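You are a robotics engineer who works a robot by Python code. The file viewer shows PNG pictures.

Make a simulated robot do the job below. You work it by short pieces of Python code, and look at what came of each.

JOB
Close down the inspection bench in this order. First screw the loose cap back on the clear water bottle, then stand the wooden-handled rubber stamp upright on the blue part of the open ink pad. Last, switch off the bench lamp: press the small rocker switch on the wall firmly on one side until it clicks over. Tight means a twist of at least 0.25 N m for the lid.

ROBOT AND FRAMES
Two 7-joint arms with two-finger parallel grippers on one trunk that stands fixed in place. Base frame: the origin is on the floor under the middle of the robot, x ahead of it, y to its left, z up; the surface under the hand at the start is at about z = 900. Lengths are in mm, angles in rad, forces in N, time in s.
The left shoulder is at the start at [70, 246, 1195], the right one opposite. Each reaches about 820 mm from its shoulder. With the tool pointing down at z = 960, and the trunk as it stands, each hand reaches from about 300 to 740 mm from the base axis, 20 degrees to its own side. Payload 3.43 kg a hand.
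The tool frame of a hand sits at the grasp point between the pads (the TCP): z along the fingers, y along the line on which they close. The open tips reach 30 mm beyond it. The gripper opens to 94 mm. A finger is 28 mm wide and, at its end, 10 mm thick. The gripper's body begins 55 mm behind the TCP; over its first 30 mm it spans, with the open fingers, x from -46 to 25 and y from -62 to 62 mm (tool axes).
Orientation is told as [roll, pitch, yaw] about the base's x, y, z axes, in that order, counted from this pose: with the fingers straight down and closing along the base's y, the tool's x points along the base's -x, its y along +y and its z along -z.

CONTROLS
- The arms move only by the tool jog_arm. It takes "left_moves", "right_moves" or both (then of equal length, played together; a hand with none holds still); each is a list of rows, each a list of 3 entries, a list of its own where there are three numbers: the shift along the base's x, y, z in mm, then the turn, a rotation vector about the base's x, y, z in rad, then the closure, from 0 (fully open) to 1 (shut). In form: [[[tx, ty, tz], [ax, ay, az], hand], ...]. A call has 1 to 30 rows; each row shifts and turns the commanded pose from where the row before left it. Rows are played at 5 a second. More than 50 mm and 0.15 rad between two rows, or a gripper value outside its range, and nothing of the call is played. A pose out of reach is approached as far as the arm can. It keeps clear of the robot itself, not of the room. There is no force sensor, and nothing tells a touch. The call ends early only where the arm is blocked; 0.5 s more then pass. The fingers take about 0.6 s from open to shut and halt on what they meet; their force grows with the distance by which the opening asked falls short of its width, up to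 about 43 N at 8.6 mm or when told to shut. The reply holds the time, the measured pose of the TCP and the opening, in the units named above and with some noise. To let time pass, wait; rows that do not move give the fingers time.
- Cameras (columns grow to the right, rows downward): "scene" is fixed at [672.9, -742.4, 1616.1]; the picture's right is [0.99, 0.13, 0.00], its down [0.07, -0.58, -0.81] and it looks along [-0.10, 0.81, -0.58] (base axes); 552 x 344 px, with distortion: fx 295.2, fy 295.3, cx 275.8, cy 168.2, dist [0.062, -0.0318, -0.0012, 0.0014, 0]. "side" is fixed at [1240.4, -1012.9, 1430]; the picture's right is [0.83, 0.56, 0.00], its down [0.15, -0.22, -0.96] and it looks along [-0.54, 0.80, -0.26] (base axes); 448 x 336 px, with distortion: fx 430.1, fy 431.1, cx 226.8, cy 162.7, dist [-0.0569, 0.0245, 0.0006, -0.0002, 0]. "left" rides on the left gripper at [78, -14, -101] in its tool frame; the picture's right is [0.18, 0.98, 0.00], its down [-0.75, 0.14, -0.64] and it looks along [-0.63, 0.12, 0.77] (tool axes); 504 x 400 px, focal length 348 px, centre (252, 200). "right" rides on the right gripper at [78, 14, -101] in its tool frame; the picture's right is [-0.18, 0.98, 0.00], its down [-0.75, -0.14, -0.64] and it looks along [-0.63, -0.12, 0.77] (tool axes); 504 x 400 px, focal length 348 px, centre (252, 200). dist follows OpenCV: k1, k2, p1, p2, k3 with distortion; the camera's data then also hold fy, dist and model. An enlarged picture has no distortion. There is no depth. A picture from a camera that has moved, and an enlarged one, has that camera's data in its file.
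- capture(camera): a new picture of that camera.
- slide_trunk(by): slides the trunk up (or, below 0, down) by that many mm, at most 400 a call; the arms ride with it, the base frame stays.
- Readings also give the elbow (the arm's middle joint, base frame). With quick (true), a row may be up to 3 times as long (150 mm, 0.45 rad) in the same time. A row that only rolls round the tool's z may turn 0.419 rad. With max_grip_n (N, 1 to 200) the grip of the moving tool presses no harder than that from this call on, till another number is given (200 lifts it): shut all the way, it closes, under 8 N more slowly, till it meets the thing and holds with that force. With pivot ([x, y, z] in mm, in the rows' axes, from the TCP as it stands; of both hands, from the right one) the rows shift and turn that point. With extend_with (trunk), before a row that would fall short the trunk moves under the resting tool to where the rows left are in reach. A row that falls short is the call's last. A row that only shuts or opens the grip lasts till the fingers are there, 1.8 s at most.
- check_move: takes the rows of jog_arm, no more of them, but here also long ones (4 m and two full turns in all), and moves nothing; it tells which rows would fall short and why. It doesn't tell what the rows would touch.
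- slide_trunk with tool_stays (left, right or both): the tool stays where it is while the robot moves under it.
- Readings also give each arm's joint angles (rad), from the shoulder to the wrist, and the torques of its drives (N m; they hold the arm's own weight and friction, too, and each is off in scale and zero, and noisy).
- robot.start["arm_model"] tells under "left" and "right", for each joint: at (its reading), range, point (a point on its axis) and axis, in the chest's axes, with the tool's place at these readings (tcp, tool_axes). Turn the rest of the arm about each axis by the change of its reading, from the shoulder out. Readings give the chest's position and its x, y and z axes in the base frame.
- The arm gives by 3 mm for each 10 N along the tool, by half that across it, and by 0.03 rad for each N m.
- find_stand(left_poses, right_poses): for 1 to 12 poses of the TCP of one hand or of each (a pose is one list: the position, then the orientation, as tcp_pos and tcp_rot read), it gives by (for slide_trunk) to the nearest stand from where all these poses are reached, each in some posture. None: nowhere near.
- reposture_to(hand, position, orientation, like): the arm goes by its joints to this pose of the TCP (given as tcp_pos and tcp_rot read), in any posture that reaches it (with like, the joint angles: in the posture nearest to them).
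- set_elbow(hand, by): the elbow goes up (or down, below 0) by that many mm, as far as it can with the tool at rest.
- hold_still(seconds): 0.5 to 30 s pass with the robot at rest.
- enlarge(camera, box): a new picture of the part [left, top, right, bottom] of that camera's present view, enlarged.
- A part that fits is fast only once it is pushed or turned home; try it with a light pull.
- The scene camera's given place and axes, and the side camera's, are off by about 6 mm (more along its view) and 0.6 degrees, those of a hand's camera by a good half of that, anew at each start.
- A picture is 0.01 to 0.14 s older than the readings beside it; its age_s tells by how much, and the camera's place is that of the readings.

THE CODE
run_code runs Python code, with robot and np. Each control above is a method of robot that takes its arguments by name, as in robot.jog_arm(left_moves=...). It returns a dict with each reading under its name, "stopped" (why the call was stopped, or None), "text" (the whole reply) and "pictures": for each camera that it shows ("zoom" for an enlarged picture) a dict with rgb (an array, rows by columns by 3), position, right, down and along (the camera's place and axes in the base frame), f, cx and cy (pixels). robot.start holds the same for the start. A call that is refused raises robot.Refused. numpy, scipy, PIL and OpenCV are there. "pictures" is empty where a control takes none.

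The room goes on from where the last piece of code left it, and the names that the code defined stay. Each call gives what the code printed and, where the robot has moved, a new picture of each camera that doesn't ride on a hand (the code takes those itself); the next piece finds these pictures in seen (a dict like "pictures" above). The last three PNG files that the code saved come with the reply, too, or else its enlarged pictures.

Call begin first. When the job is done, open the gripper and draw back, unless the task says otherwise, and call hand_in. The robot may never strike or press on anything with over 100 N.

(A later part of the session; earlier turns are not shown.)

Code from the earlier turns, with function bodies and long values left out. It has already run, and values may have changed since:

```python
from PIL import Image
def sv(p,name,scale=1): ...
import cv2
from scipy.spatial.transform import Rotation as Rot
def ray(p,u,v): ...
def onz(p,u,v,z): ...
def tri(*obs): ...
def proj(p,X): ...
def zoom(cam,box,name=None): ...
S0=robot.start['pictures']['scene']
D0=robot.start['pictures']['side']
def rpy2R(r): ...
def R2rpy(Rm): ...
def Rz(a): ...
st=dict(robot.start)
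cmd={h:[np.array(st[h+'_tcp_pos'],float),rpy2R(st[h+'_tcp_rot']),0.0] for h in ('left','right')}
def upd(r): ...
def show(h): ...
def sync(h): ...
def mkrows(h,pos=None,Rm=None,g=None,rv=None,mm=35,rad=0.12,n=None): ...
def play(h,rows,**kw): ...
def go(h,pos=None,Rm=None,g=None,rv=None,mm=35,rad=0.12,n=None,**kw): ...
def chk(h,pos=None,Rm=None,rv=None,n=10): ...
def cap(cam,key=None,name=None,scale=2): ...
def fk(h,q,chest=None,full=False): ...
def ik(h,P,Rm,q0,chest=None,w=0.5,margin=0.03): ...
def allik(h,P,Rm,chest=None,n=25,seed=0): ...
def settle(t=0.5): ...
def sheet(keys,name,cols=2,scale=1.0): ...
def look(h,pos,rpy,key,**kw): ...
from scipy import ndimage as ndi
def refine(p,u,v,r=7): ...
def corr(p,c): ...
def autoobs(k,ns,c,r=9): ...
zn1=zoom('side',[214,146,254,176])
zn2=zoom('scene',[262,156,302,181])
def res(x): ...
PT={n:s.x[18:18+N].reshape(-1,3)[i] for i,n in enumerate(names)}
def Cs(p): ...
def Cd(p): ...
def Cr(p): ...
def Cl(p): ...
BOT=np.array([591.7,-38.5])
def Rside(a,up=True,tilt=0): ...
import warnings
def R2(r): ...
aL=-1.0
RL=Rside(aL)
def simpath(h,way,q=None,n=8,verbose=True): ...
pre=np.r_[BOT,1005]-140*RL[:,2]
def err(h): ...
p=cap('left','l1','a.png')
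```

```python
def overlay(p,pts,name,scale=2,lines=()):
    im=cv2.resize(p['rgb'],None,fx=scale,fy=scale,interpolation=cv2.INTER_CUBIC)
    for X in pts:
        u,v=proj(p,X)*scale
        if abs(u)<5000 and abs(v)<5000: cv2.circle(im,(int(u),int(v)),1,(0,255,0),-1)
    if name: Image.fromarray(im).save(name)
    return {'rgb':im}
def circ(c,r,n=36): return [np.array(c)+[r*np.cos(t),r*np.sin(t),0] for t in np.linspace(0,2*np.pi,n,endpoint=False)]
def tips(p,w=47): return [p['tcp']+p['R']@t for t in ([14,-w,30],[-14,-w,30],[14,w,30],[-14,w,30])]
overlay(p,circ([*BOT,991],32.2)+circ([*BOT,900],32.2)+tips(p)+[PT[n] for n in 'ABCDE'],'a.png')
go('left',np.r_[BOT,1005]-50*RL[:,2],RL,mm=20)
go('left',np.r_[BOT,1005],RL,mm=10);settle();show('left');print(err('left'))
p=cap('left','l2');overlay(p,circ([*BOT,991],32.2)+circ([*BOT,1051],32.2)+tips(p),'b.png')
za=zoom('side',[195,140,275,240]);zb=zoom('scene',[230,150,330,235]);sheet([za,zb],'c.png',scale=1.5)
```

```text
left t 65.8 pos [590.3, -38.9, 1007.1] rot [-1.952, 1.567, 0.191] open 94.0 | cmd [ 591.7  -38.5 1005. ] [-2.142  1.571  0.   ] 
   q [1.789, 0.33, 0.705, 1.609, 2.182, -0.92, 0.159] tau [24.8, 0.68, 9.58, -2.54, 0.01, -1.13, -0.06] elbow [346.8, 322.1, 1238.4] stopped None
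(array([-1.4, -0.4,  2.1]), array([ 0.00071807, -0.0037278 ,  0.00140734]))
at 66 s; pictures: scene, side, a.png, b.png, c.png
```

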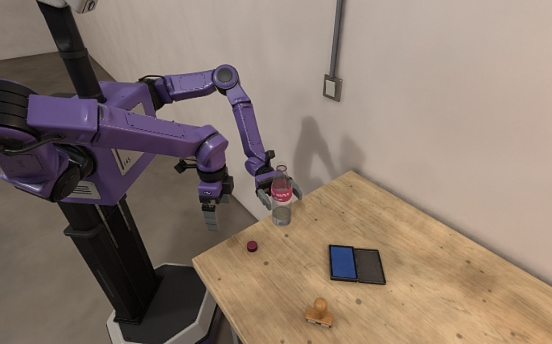

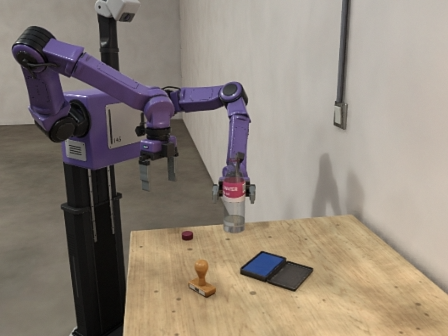

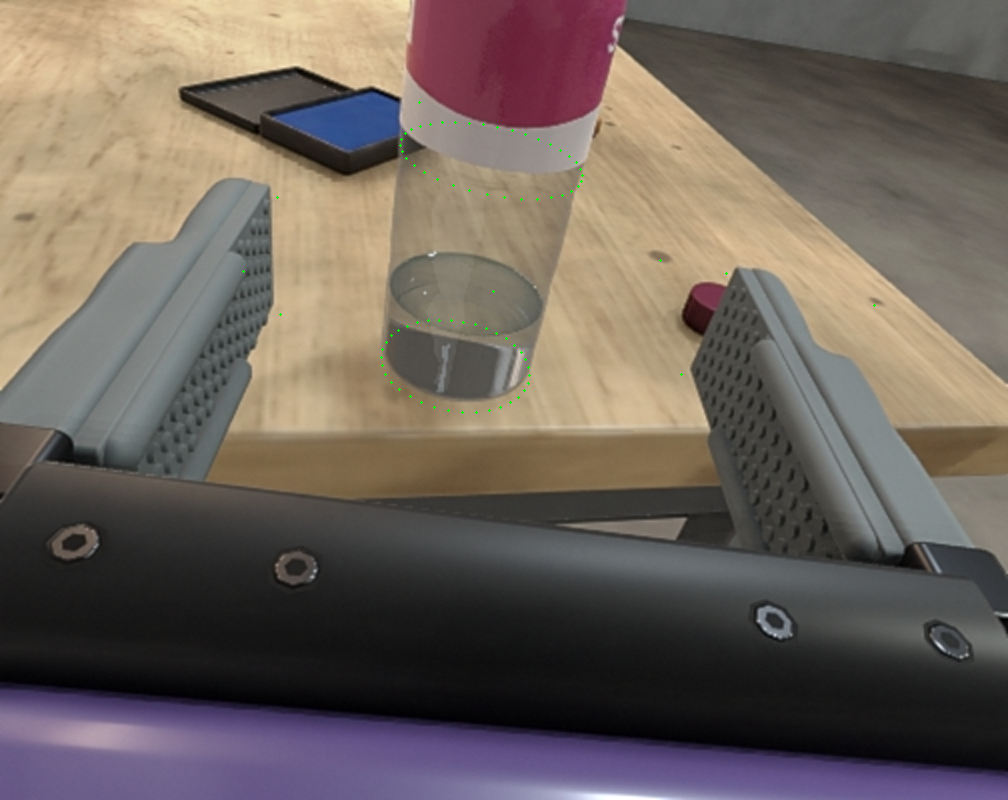

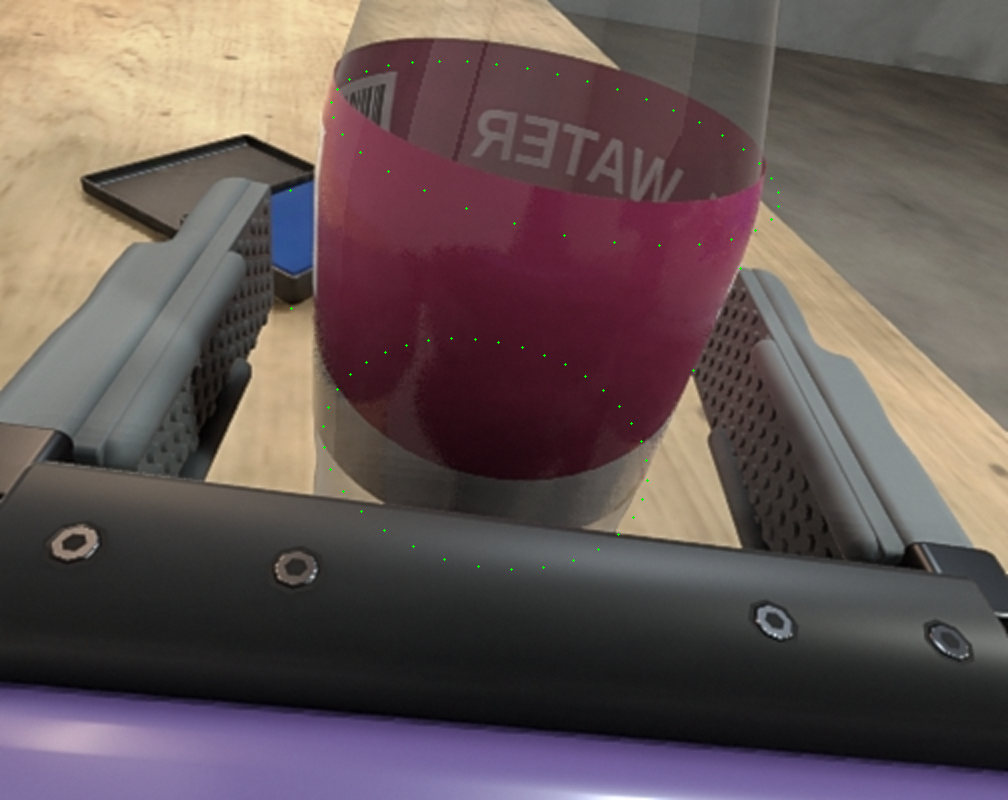

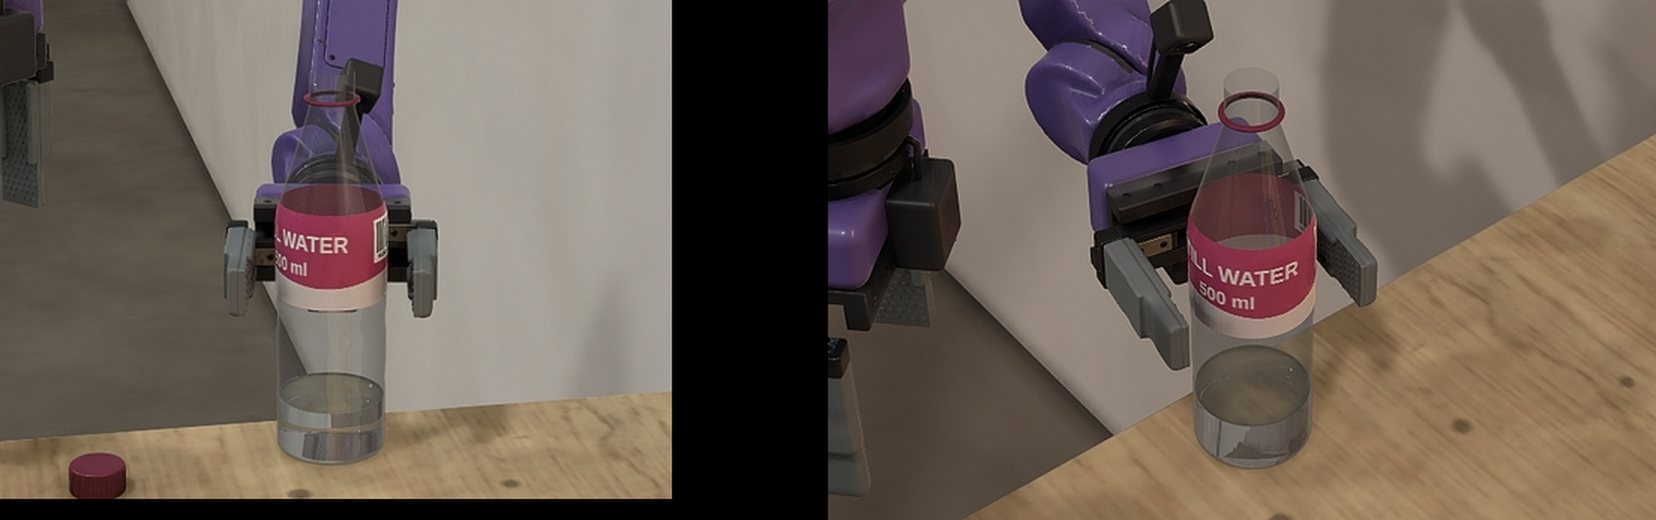

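```python
Z=[0,0,0]
play('left',[[Z,Z,0.22]]);print(st['left_opening'])
play('left',[[Z,Z,0.28]],max_grip_n=7);print(st['left_opening'])
play('left',[[Z,Z,1.0]],max_grip_n=7);settle(1);print(st['left_opening'])
play('left',[[Z,Z,1.0]],max_grip_n=30);settle(1);show('left')
def neck(name=None):
    a=zoom('side',[214,146,254,176]);b=zoom('scene',[262,156,302,181])
    return a,b
def ringc(z):
    im=z['rgb'].astype(int);m=(im[...,0]-im[...,1]>35)&(im[...,0]-im[...,2]>15)&(im[...,0]<190)&(im[...,1]<90)
    lab,n=ndi.label(ndi.binary_closing(m,iterations=2));out=[]
    for i,sl in enumerate(ndi.find_objects(lab)):
        if (lab[sl]==i+1).sum()>150: out.append((sl[1].start,sl[1].stop,sl[0].start,sl[0].stop))
    return out
a,b=neck();print(ringc(zn1),ringc(zn2));print(ringc(a),ringc(b))
za=zoom('side',[195,140,275,240]);zb=zoom('scene',[230,150,330,235]);sheet([a,b,za,zb],'c.png',scale=1.5)
```

```text
72.8
69.2
66.5
left t 70.3 pos [590.1, -38.9, 1006.9] rot [-2.354, 1.569, -0.211] open 64.4 | cmd [ 591.7  -38.5 1005. ] [-2.142  1.571  0.   ] 
   q [1.787, 0.33, 0.705, 1.609, 2.18, -0.918, 0.159] tau [23.71, 0.7, 9.48, -3.11, -0.02, -1.16, -0.05] elbow [345.1, 325.0, 1239.3] stopped None
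[(164, 288, 143, 172)] [(230, 307, 126, 135), (194, 344, 146, 217), (271, 340, 311, 345), (181, 260, 314, 345)]
[(160, 281, 142, 171)] [(224, 300, 127, 136), (189, 336, 147, 218), (278, 331, 314, 345), (191, 249, 318, 345)]
at 70 s; pictures: scene, side, c.png
```

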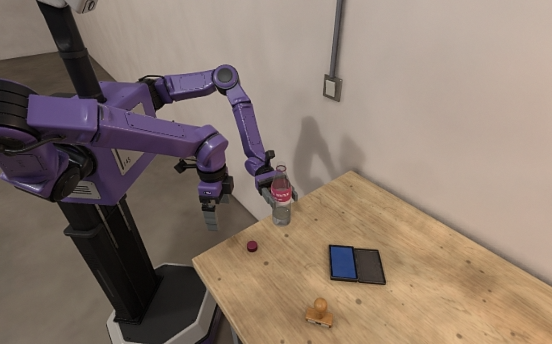

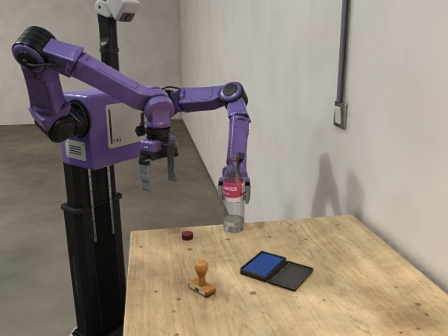

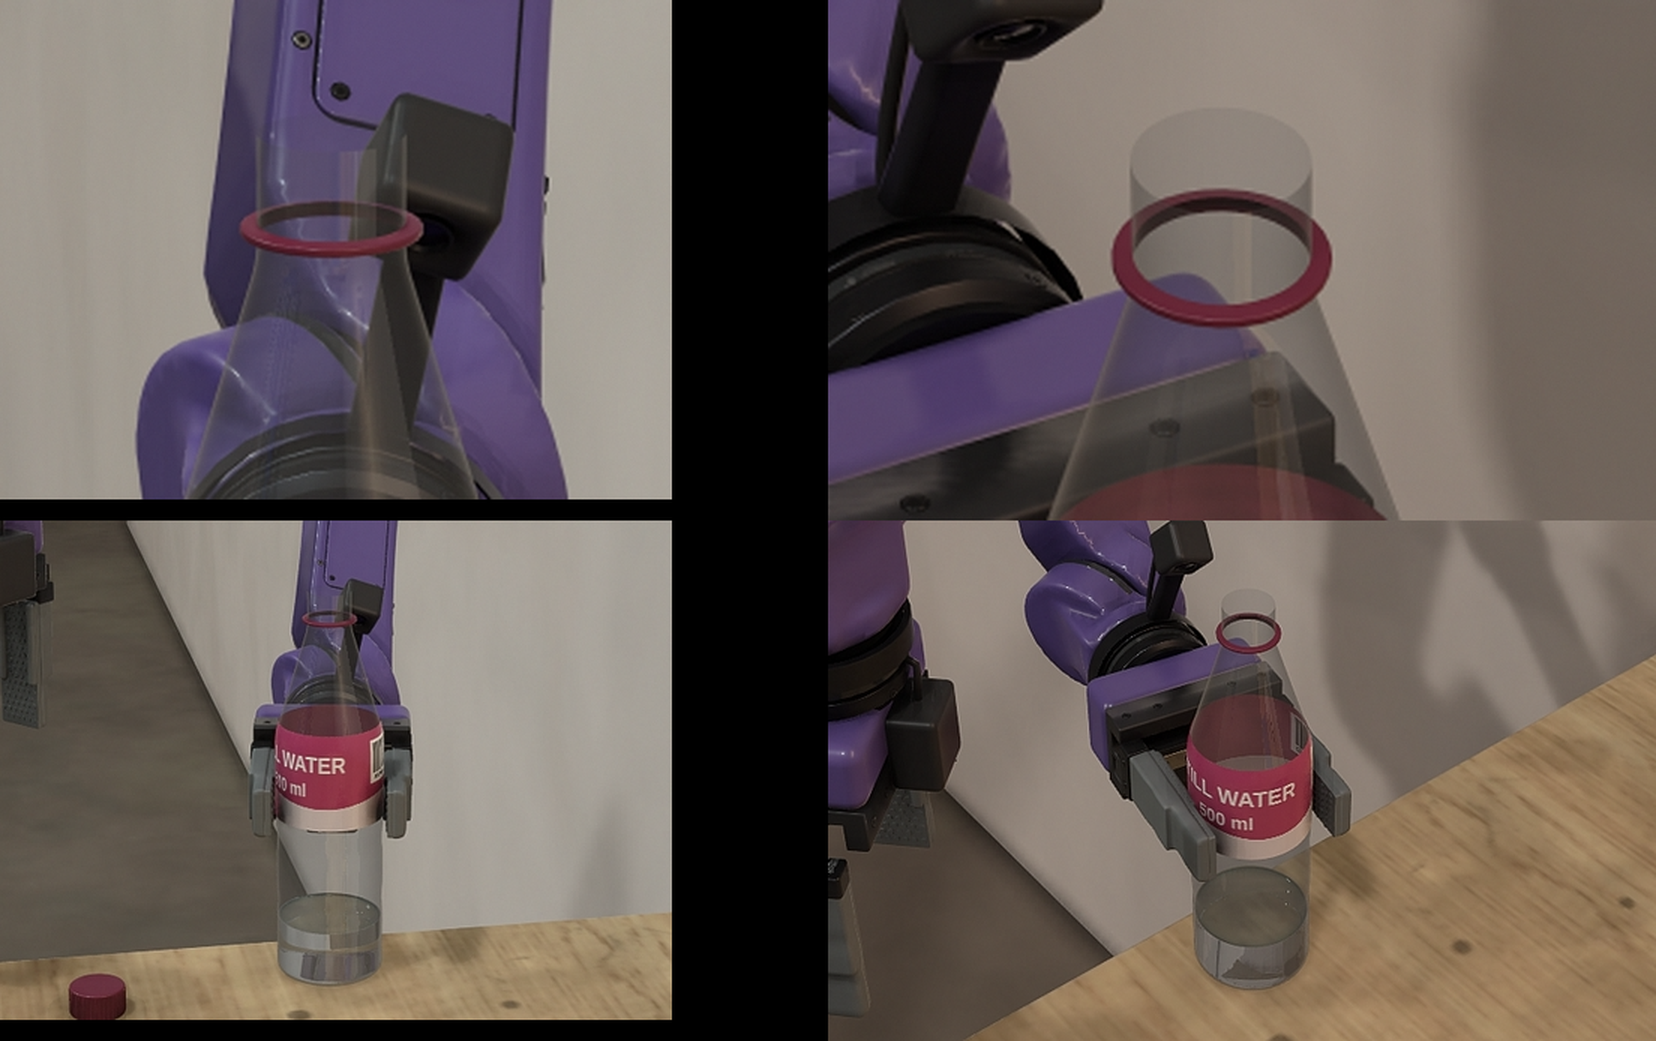

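```python
CAP=np.array([515.9,-162.1]);yC=1.0
sync('right')
go('right',[490,-190,1040],rpy2R([0,0,yC]),g=0.36)
go('right',[*CAP,975],rpy2R([0,0,yC]),mm=15);settle();show('right');print(err('right'))
p=cap('right','c1');overlay(Cr(p),circ([*CAP,914.5],16)+tips(p,st['right_opening']/2),'a.png')
za=zoom('side',[140,150,260,250]);zb=zoom('scene',[200,160,320,265]);sheet([za,zb],'c.png',scale=1.5)
```

```text
right t 74.7 pos [518.1, -160.0, 978.8] rot [0.003, -0.005, 0.999] open 60.1 | cmd [ 515.9 -162.1  975. ] [0. 0. 1.] 
   q [2.147, 0.501, 0.745, 1.705, -0.73, -1.227, 0.192] tau [16.76, -0.28, 6.48, -3.41, -0.01, 0.04, 0.02] elbow [302.6, -366.9, 1322.2] stopped None
(array([2.2, 2.1, 3.8]), array([ 0.00582817, -0.00018002, -0.0009925 ]))
at 75 s; pictures: scene, side, a.png, c.png
```

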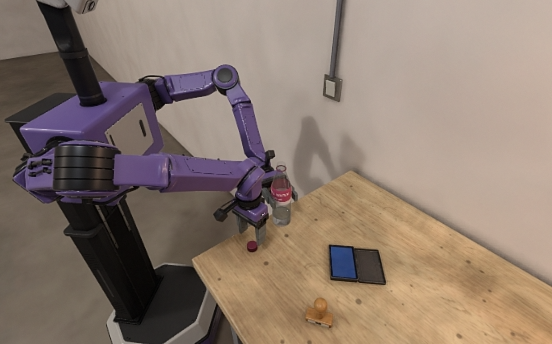

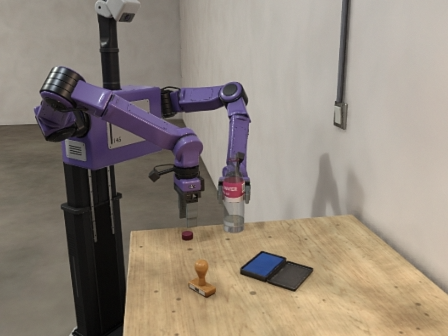

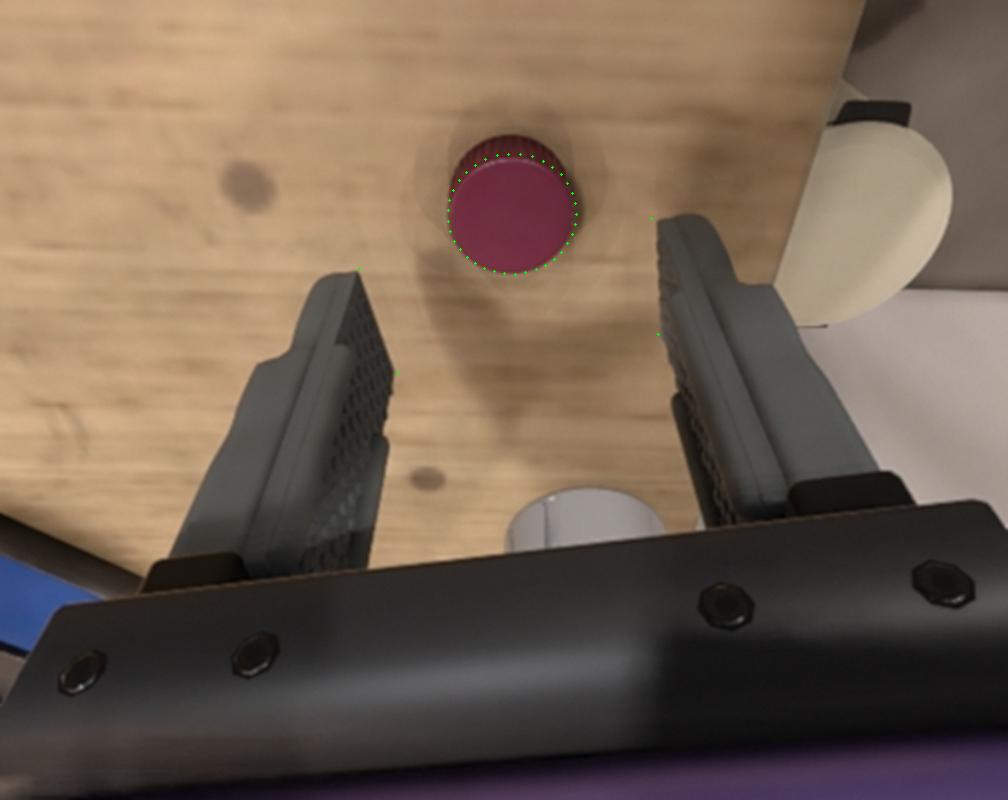

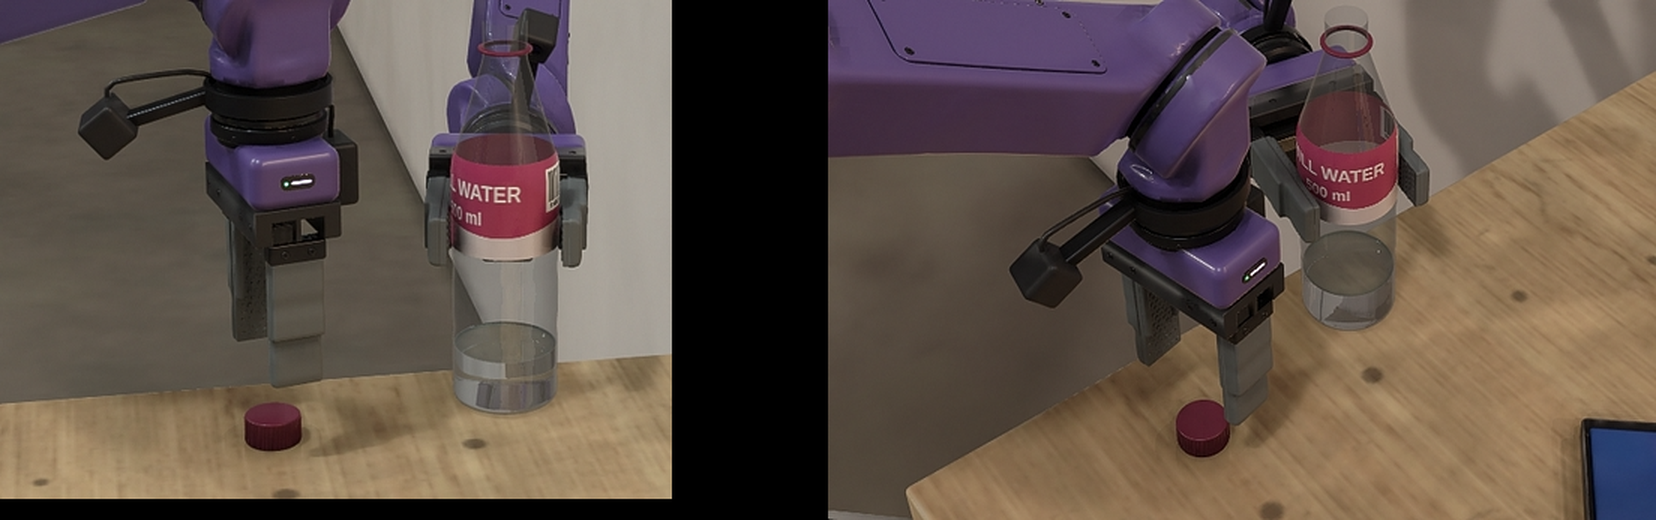

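```python
def meas(h): return np.array(st[h+'_tcp_pos'],float),rpy2R(st[h+'_tcp_rot'])
def servo(h,P,Rm,tol=0.7,rtol=0.005,it=6,gain=0.8,v=True):
    P=np.array(P,float)
    for i in range(it):
        p,r=meas(h);e=P-p;er=Rot.from_matrix(Rm@r.T).as_rotvec()
        if np.abs(e).max()<tol and np.linalg.norm(er)<rtol: break
        k=1 if np.linalg.norm(e)>6 else gain
        n=max(1,int(np.ceil(max(np.linalg.norm(e)/12,np.linalg.norm(er)/0.1))))
        play(h,[[(k*e/n).tolist(),(k*er/n).tolist(),cmd[h][2]]]*n);settle(0.5)
    p,r=meas(h)
    if v: print('servo',i,'pos',p,'e',R2(p-P),'er',np.round(Rot.from_matrix(r@Rm.T).as_rotvec(),4))
RC=rpy2R([0,0,yC])
servo('right',[*CAP,948],RC,tol=1.0)
servo('right',[*CAP,937],RC,tol=1.0,it=2)
servo('right',[*CAP,932.5],RC,tol=0.7)
p=cap('right','c2');overlay(Cr(p),circ([*CAP,914.5],16)+tips(p,st['right_opening']/2),'a.png')
za=zoom('side',[163,212,213,250]);zb=zoom('scene',[227,228,277,260]);sheet([za,zb],'c.png',scale=1.5)
```

```text
servo 3 pos [ 515.6 -162.8  948.3] e [-0.3 -0.7  0.3] er [-0.0041 -0.0009 -0.002 ]
servo 1 pos [ 516.4 -163.2  935.8] e [ 0.5 -1.1 -1.2] er [ 0.0033  0.0014 -0.003 ]
servo 5 pos [ 516.3 -161.7  932.7] e [0.4 0.4 0.2] er [-0.0031  0.0008  0.001 ]
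at 86 s; pictures: scene, side, a.png, c.png
```

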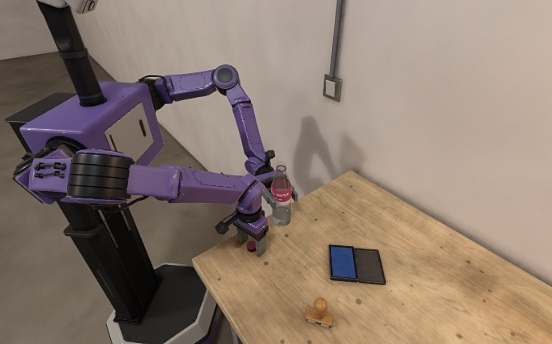

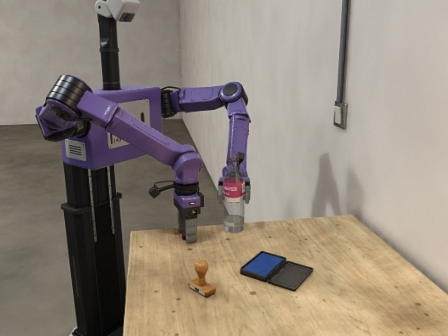

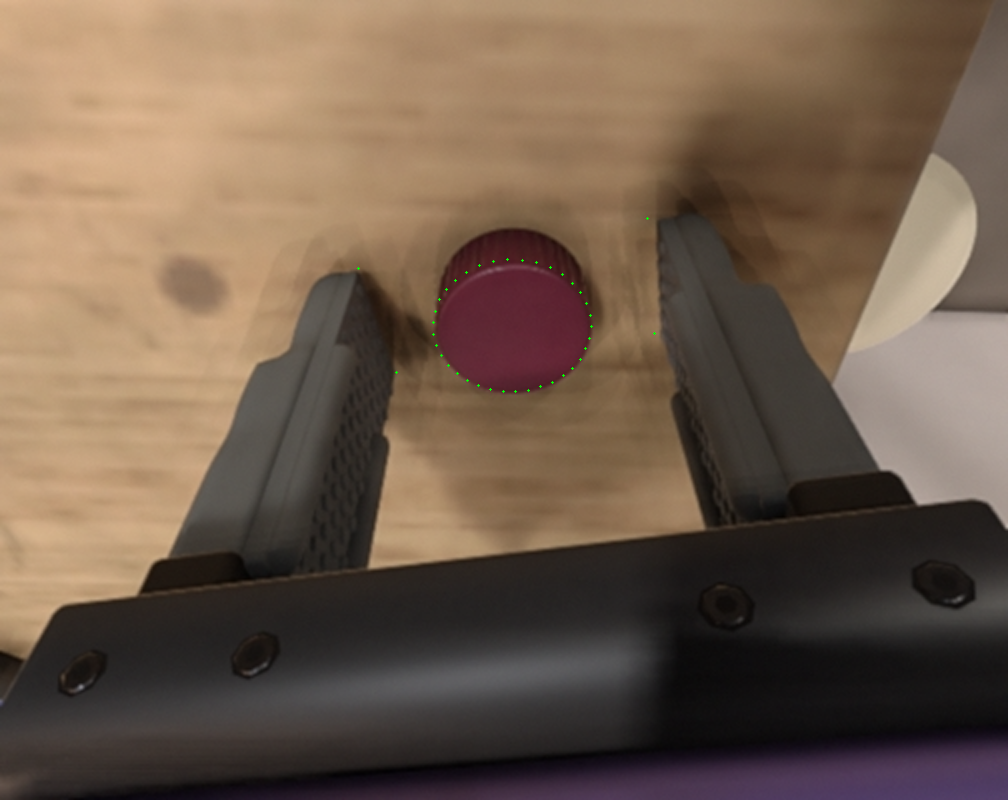

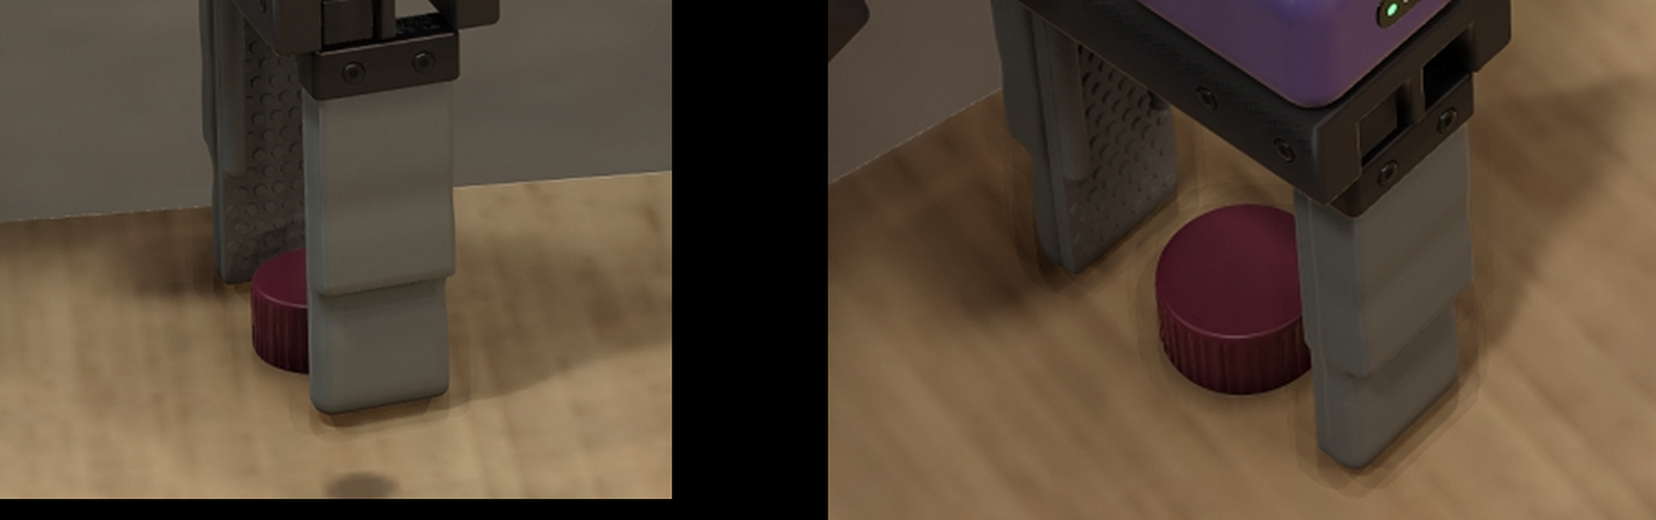

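```python
play('right',[[Z,Z,0.6]]);print(st['right_opening'])
play('right',[[Z,Z,1.0]],max_grip_n=7);settle(1);print(st['right_opening'])
play('right',[[Z,Z,1.0]],max_grip_n=30);settle(0.8);show('right');print('left open',st['left_opening'])
gp=meas('right')
p=cap('right','c3')
play('right',[[[0,0,5],Z,1]]*2+[[[-2,-3,20],Z,1]]*3);settle();show('right')
p2=cap('right','c4');sheet([p,p2],'a.png',scale=1.5)
u,v=proj(Cd(D0),meas('right')[0]-[0,0,20]);za=zoom('side',[int(u-25),int(v-19),int(u+25),int(v+19)])
u,v=proj(Cs(S0),meas('right')[0]-[0,0,20]);zb=zoom('scene',[int(u-25),int(v-16),int(u+25),int(v+16)]);sheet([za,zb],'c.png',scale=1.5)
```

```text
38.0
31.0
right t 89.8 pos [515.2, -163.0, 932.5] rot [-0.001, 0.003, 0.999] open 30.5 | cmd [ 513.8 -163.4  930. ] [-0.002  0.007  1.001] 
   q [2.058, 0.475, 0.714, 1.688, -0.824, -1.129, 0.19] tau [16.4, -0.94, 6.0, -3.05, -0.06, 0.03, -0.03] elbow [315.4, -359.8, 1305.7] stopped None
left open 64.4
right t 91.9 pos [509.1, -169.0, 1001.4] rot [-0.001, 0.003, 0.999] open 30.5 | cmd [ 507.8 -172.4 1000. ] [-0.002  0.007  1.001] 
   q [2.217, 0.538, 0.737, 1.752, -0.696, -1.278, 0.202] tau [15.41, -1.45, 6.48, -3.72, -0.05, 0.04, 0.0] elbow [290.2, -378.0, 1335.9] stopped None
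at 92 s; pictures: scene, side, a.png, c.png
```

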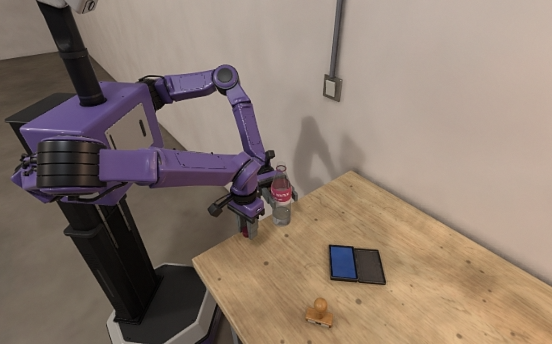

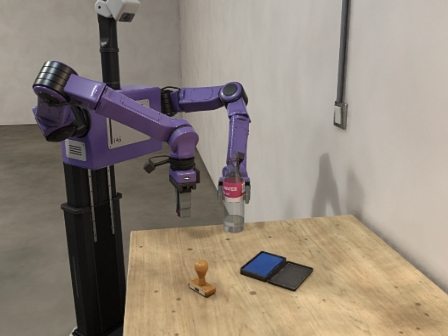

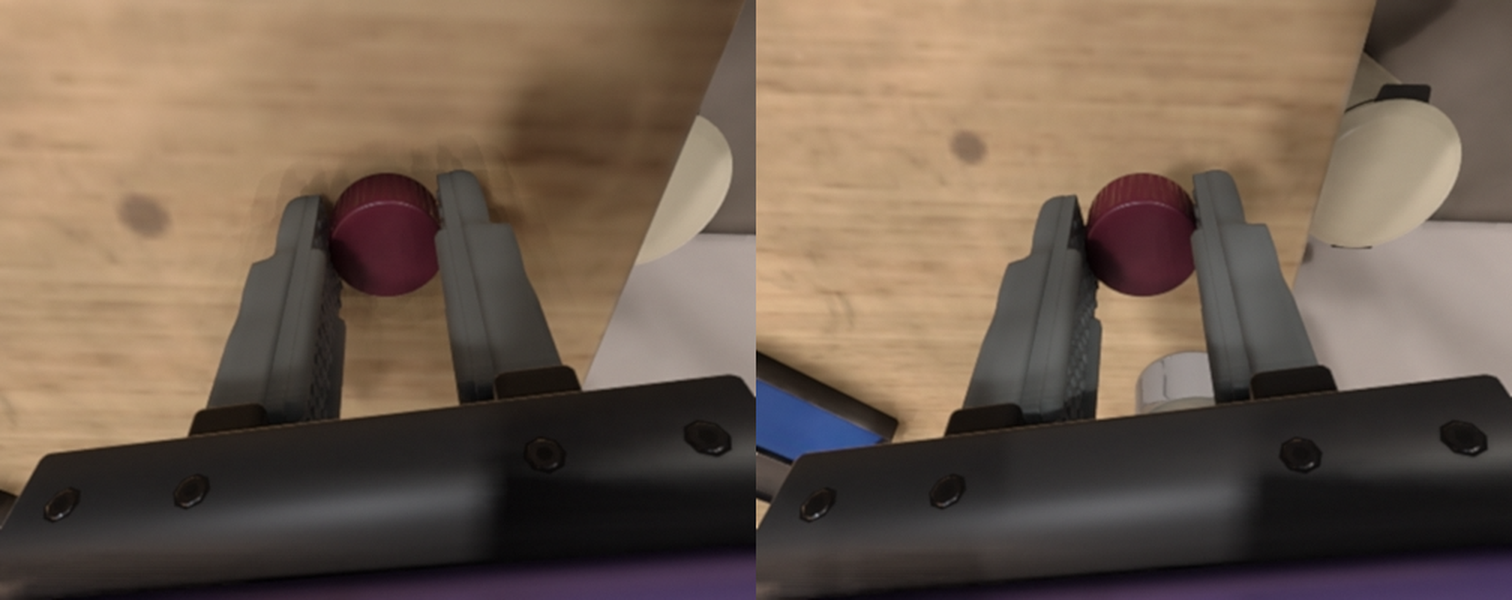

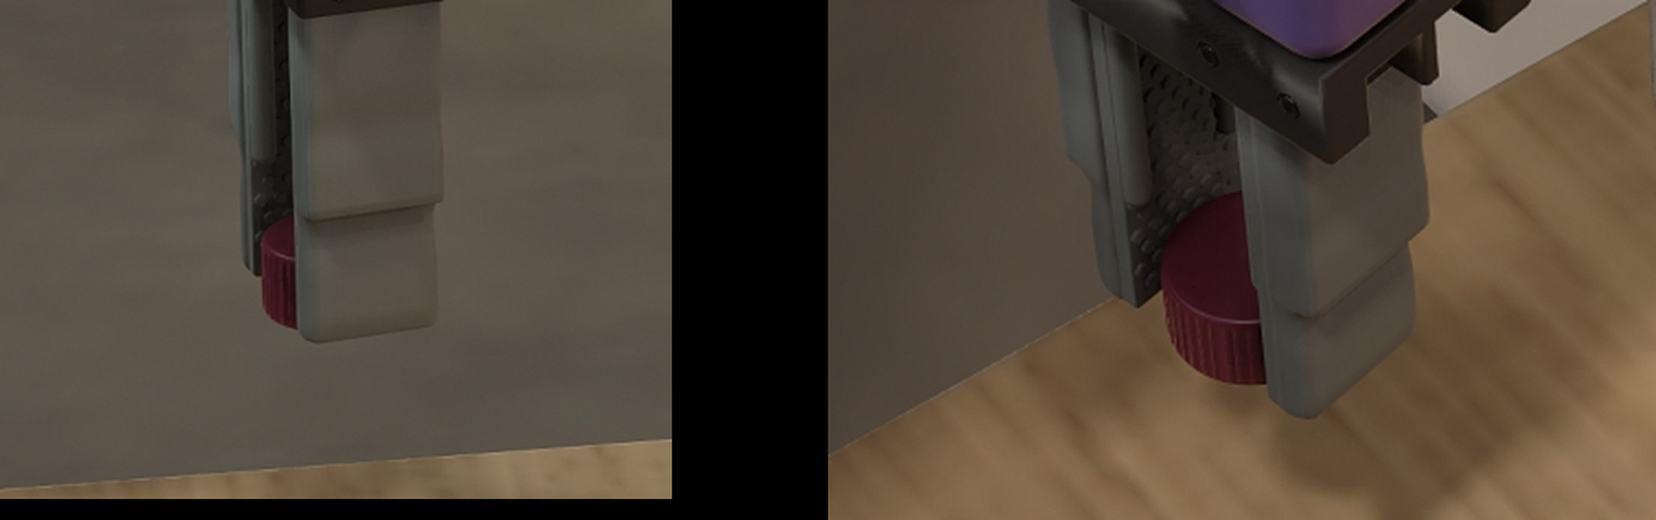

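```python
NK=np.array([590.5,-39.2])
sync('right');cmd['right'][2]=1.0
go('right',[509,-169,1190],rpy2R([0,0,1.0]),mm=30)
go('right',[*NK,1185],rpy2R([0,0,1.0]),mm=25);settle();show('right')
def nz():
    a=zoom('side',[212,134,256,167]);b=zoom('scene',[259,146,303,174]);return a,b
def circ2(p,pts,scale=1.5): return overlay(p,pts,None,scale)
servo('right',[*NK,1178],rpy2R([0,0,1.0]))
recs=[]
def rec():
    a,b=nz();recs.append((meas('right'),a,b));return a,b
a,b=rec();p=cap('right','c5','b.png')
sheet([a,b],'a.png',scale=1.5)
```

```text
right t 96.5 pos [590.3, -43.2, 1186.7] rot [0.002, -0.003, 1.006] open 30.5 | cmd [ 590.5  -39.2 1185. ] [0. 0. 1.] 
   q [2.22, 0.024, 0.892, 0.913, -0.075, -1.883, 0.241] tau [18.53, 2.67, 3.73, -5.63, -0.14, 0.07, 0.0] elbow [312.0, -226.9, 1359.0] stopped None
servo 2 pos [ 590.7  -39.1 1178.3] e [0.2 0.1 0.3] er [ 0.0031 -0.0008 -0.003 ]
at 99 s; pictures: scene, side, b.png, a.png
```

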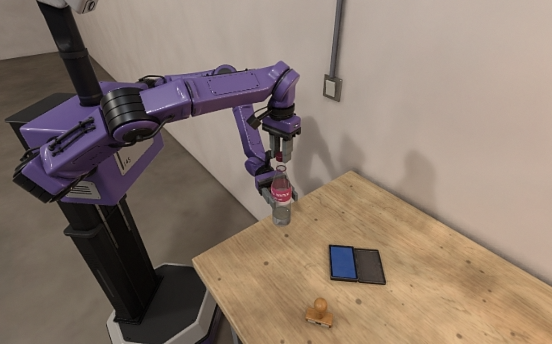

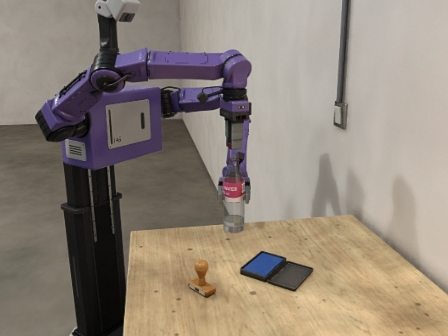

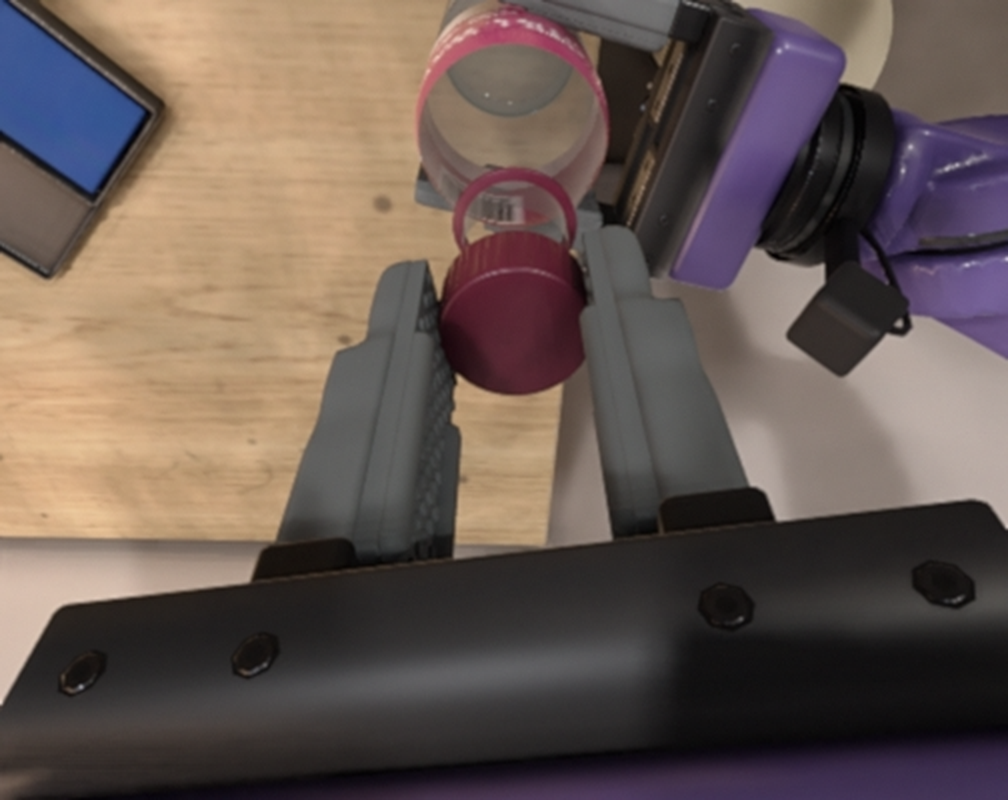

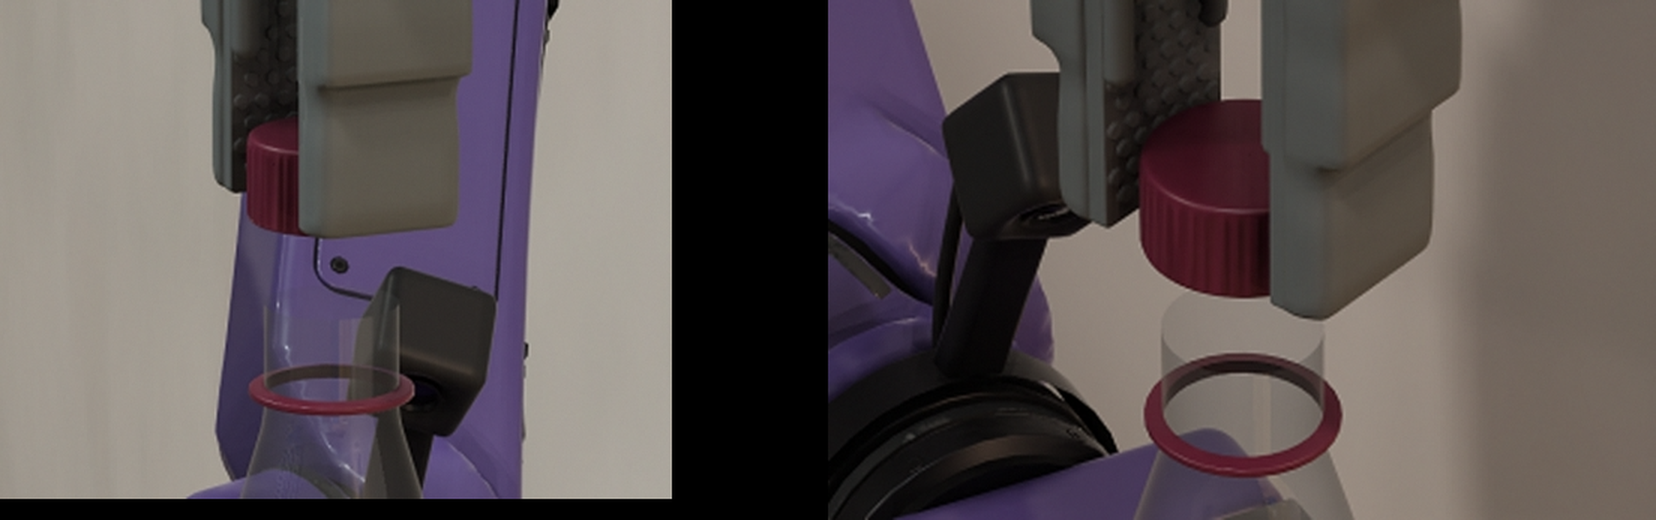

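```python
def hz(h,box):
    z=zoom(h,box);z['tcp'],z['R']=meas(h);return z
hzs=[]
def hrec():
    z=hz('right',[196,70,316,205]);hzs.append(z);return z
hrec()
for y in (1.9,2.8,3.7):
    play('right',[[Z,[0,0,0.3],1]]*3);settle()
    servo('right',[*NK,1178],rpy2R([0,0,y]),tol=1.0,it=3)
    rec();hrec()
show('right');print(st['text'])
ims=[]
for z in hzs:
    cc=z['tcp']+z['R']@[0,0,33]
    ims.append(overlay(Cr(z),circ([*NK,1112.1],16)+circ(cc,15.8)+circ(cc+[0,0,15.3],15.8),None,1.5))
sheet(ims,'b.png')
ims=[]
for (P,Rm),a,b in recs[1:]:
    cc=P+Rm@[0,0,33]
    for z in(Cd(a),Cs(b)): ims.append(overlay(z,circ([*NK,1112.1],16)+circ(cc,15.8)+circ(cc+[0,0,15.3],15.8),None,1.3))
sheet(ims,'a.png')
```

```text
servo 2 pos [ 588.7  -37.6 1178.7] e [-1.8  1.6  0.7] er [-0.006  -0.0041 -0.006 ]
servo 2 pos [ 590.6  -39.5 1179. ] e [ 0.1 -0.3  1. ] er [ 0.0044 -0.0026  0.004 ]
servo 2 pos [ 590.7  -38.9 1176.9] e [ 0.2  0.3 -1.1] er [ 0.004  -0.0046  0.0042]
right t 113.5 pos [590.7, -38.9, 1176.9] rot [-0.001, 0.006, -2.579] open 30.5 | cmd [ 589.3  -36.6 1177.3] [-1.000e-03  5.000e-03 -2.584e+00] 
   q [1.904, 0.145, 1.536, 0.941, -0.531, -2.204, -2.108] tau [19.06, 1.11, 5.92, -1.99, -0.07, 0.04, -0.02] elbow [347.6, -256.9, 1294.9] stopped None
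t: 113.5
left_tcp_pos: [590.2, -38.7, 1006.9]
left_tcp_rot: [-2.101, 1.569, 0.04]
left_opening: 64.3
left_joint angles: [1.787, 0.33, 0.705, 1.609, 2.18, -0.918, 0.159]
left_joint torques: [24.55, 1.05, 9.68, -2.49, -0.02, -0.92, -0.09]
left_elbow: [347.6, 321.2, 1237.2]
right_tcp_pos: [590.7, -38.9, 1176.9]
right_tcp_rot: [-0.001, 0.006, -2.579]
right_opening: 30.5
right_joint angles: [1.904, 0.145, 1.536, 0.941, -0.531, -2.204, -2.108]
right_joint torques: [19.06, 1.11, 5.92, -1.99, -0.07, 0.04, -0.02]
right_elbow: [347.6, -256.9, 1294.9]
trunk travel left (down, up): [-779.0, 61.0]
chest position: [-0.5, -0.1, 1198.6]
chest axes: [[1.0, 0.0, -0.0001], [0.0, 1.0, -0.0001], [0.0001, 0.0001, 1.0]]
at 114 s; pictures: scene, side, b.png, a.png
```

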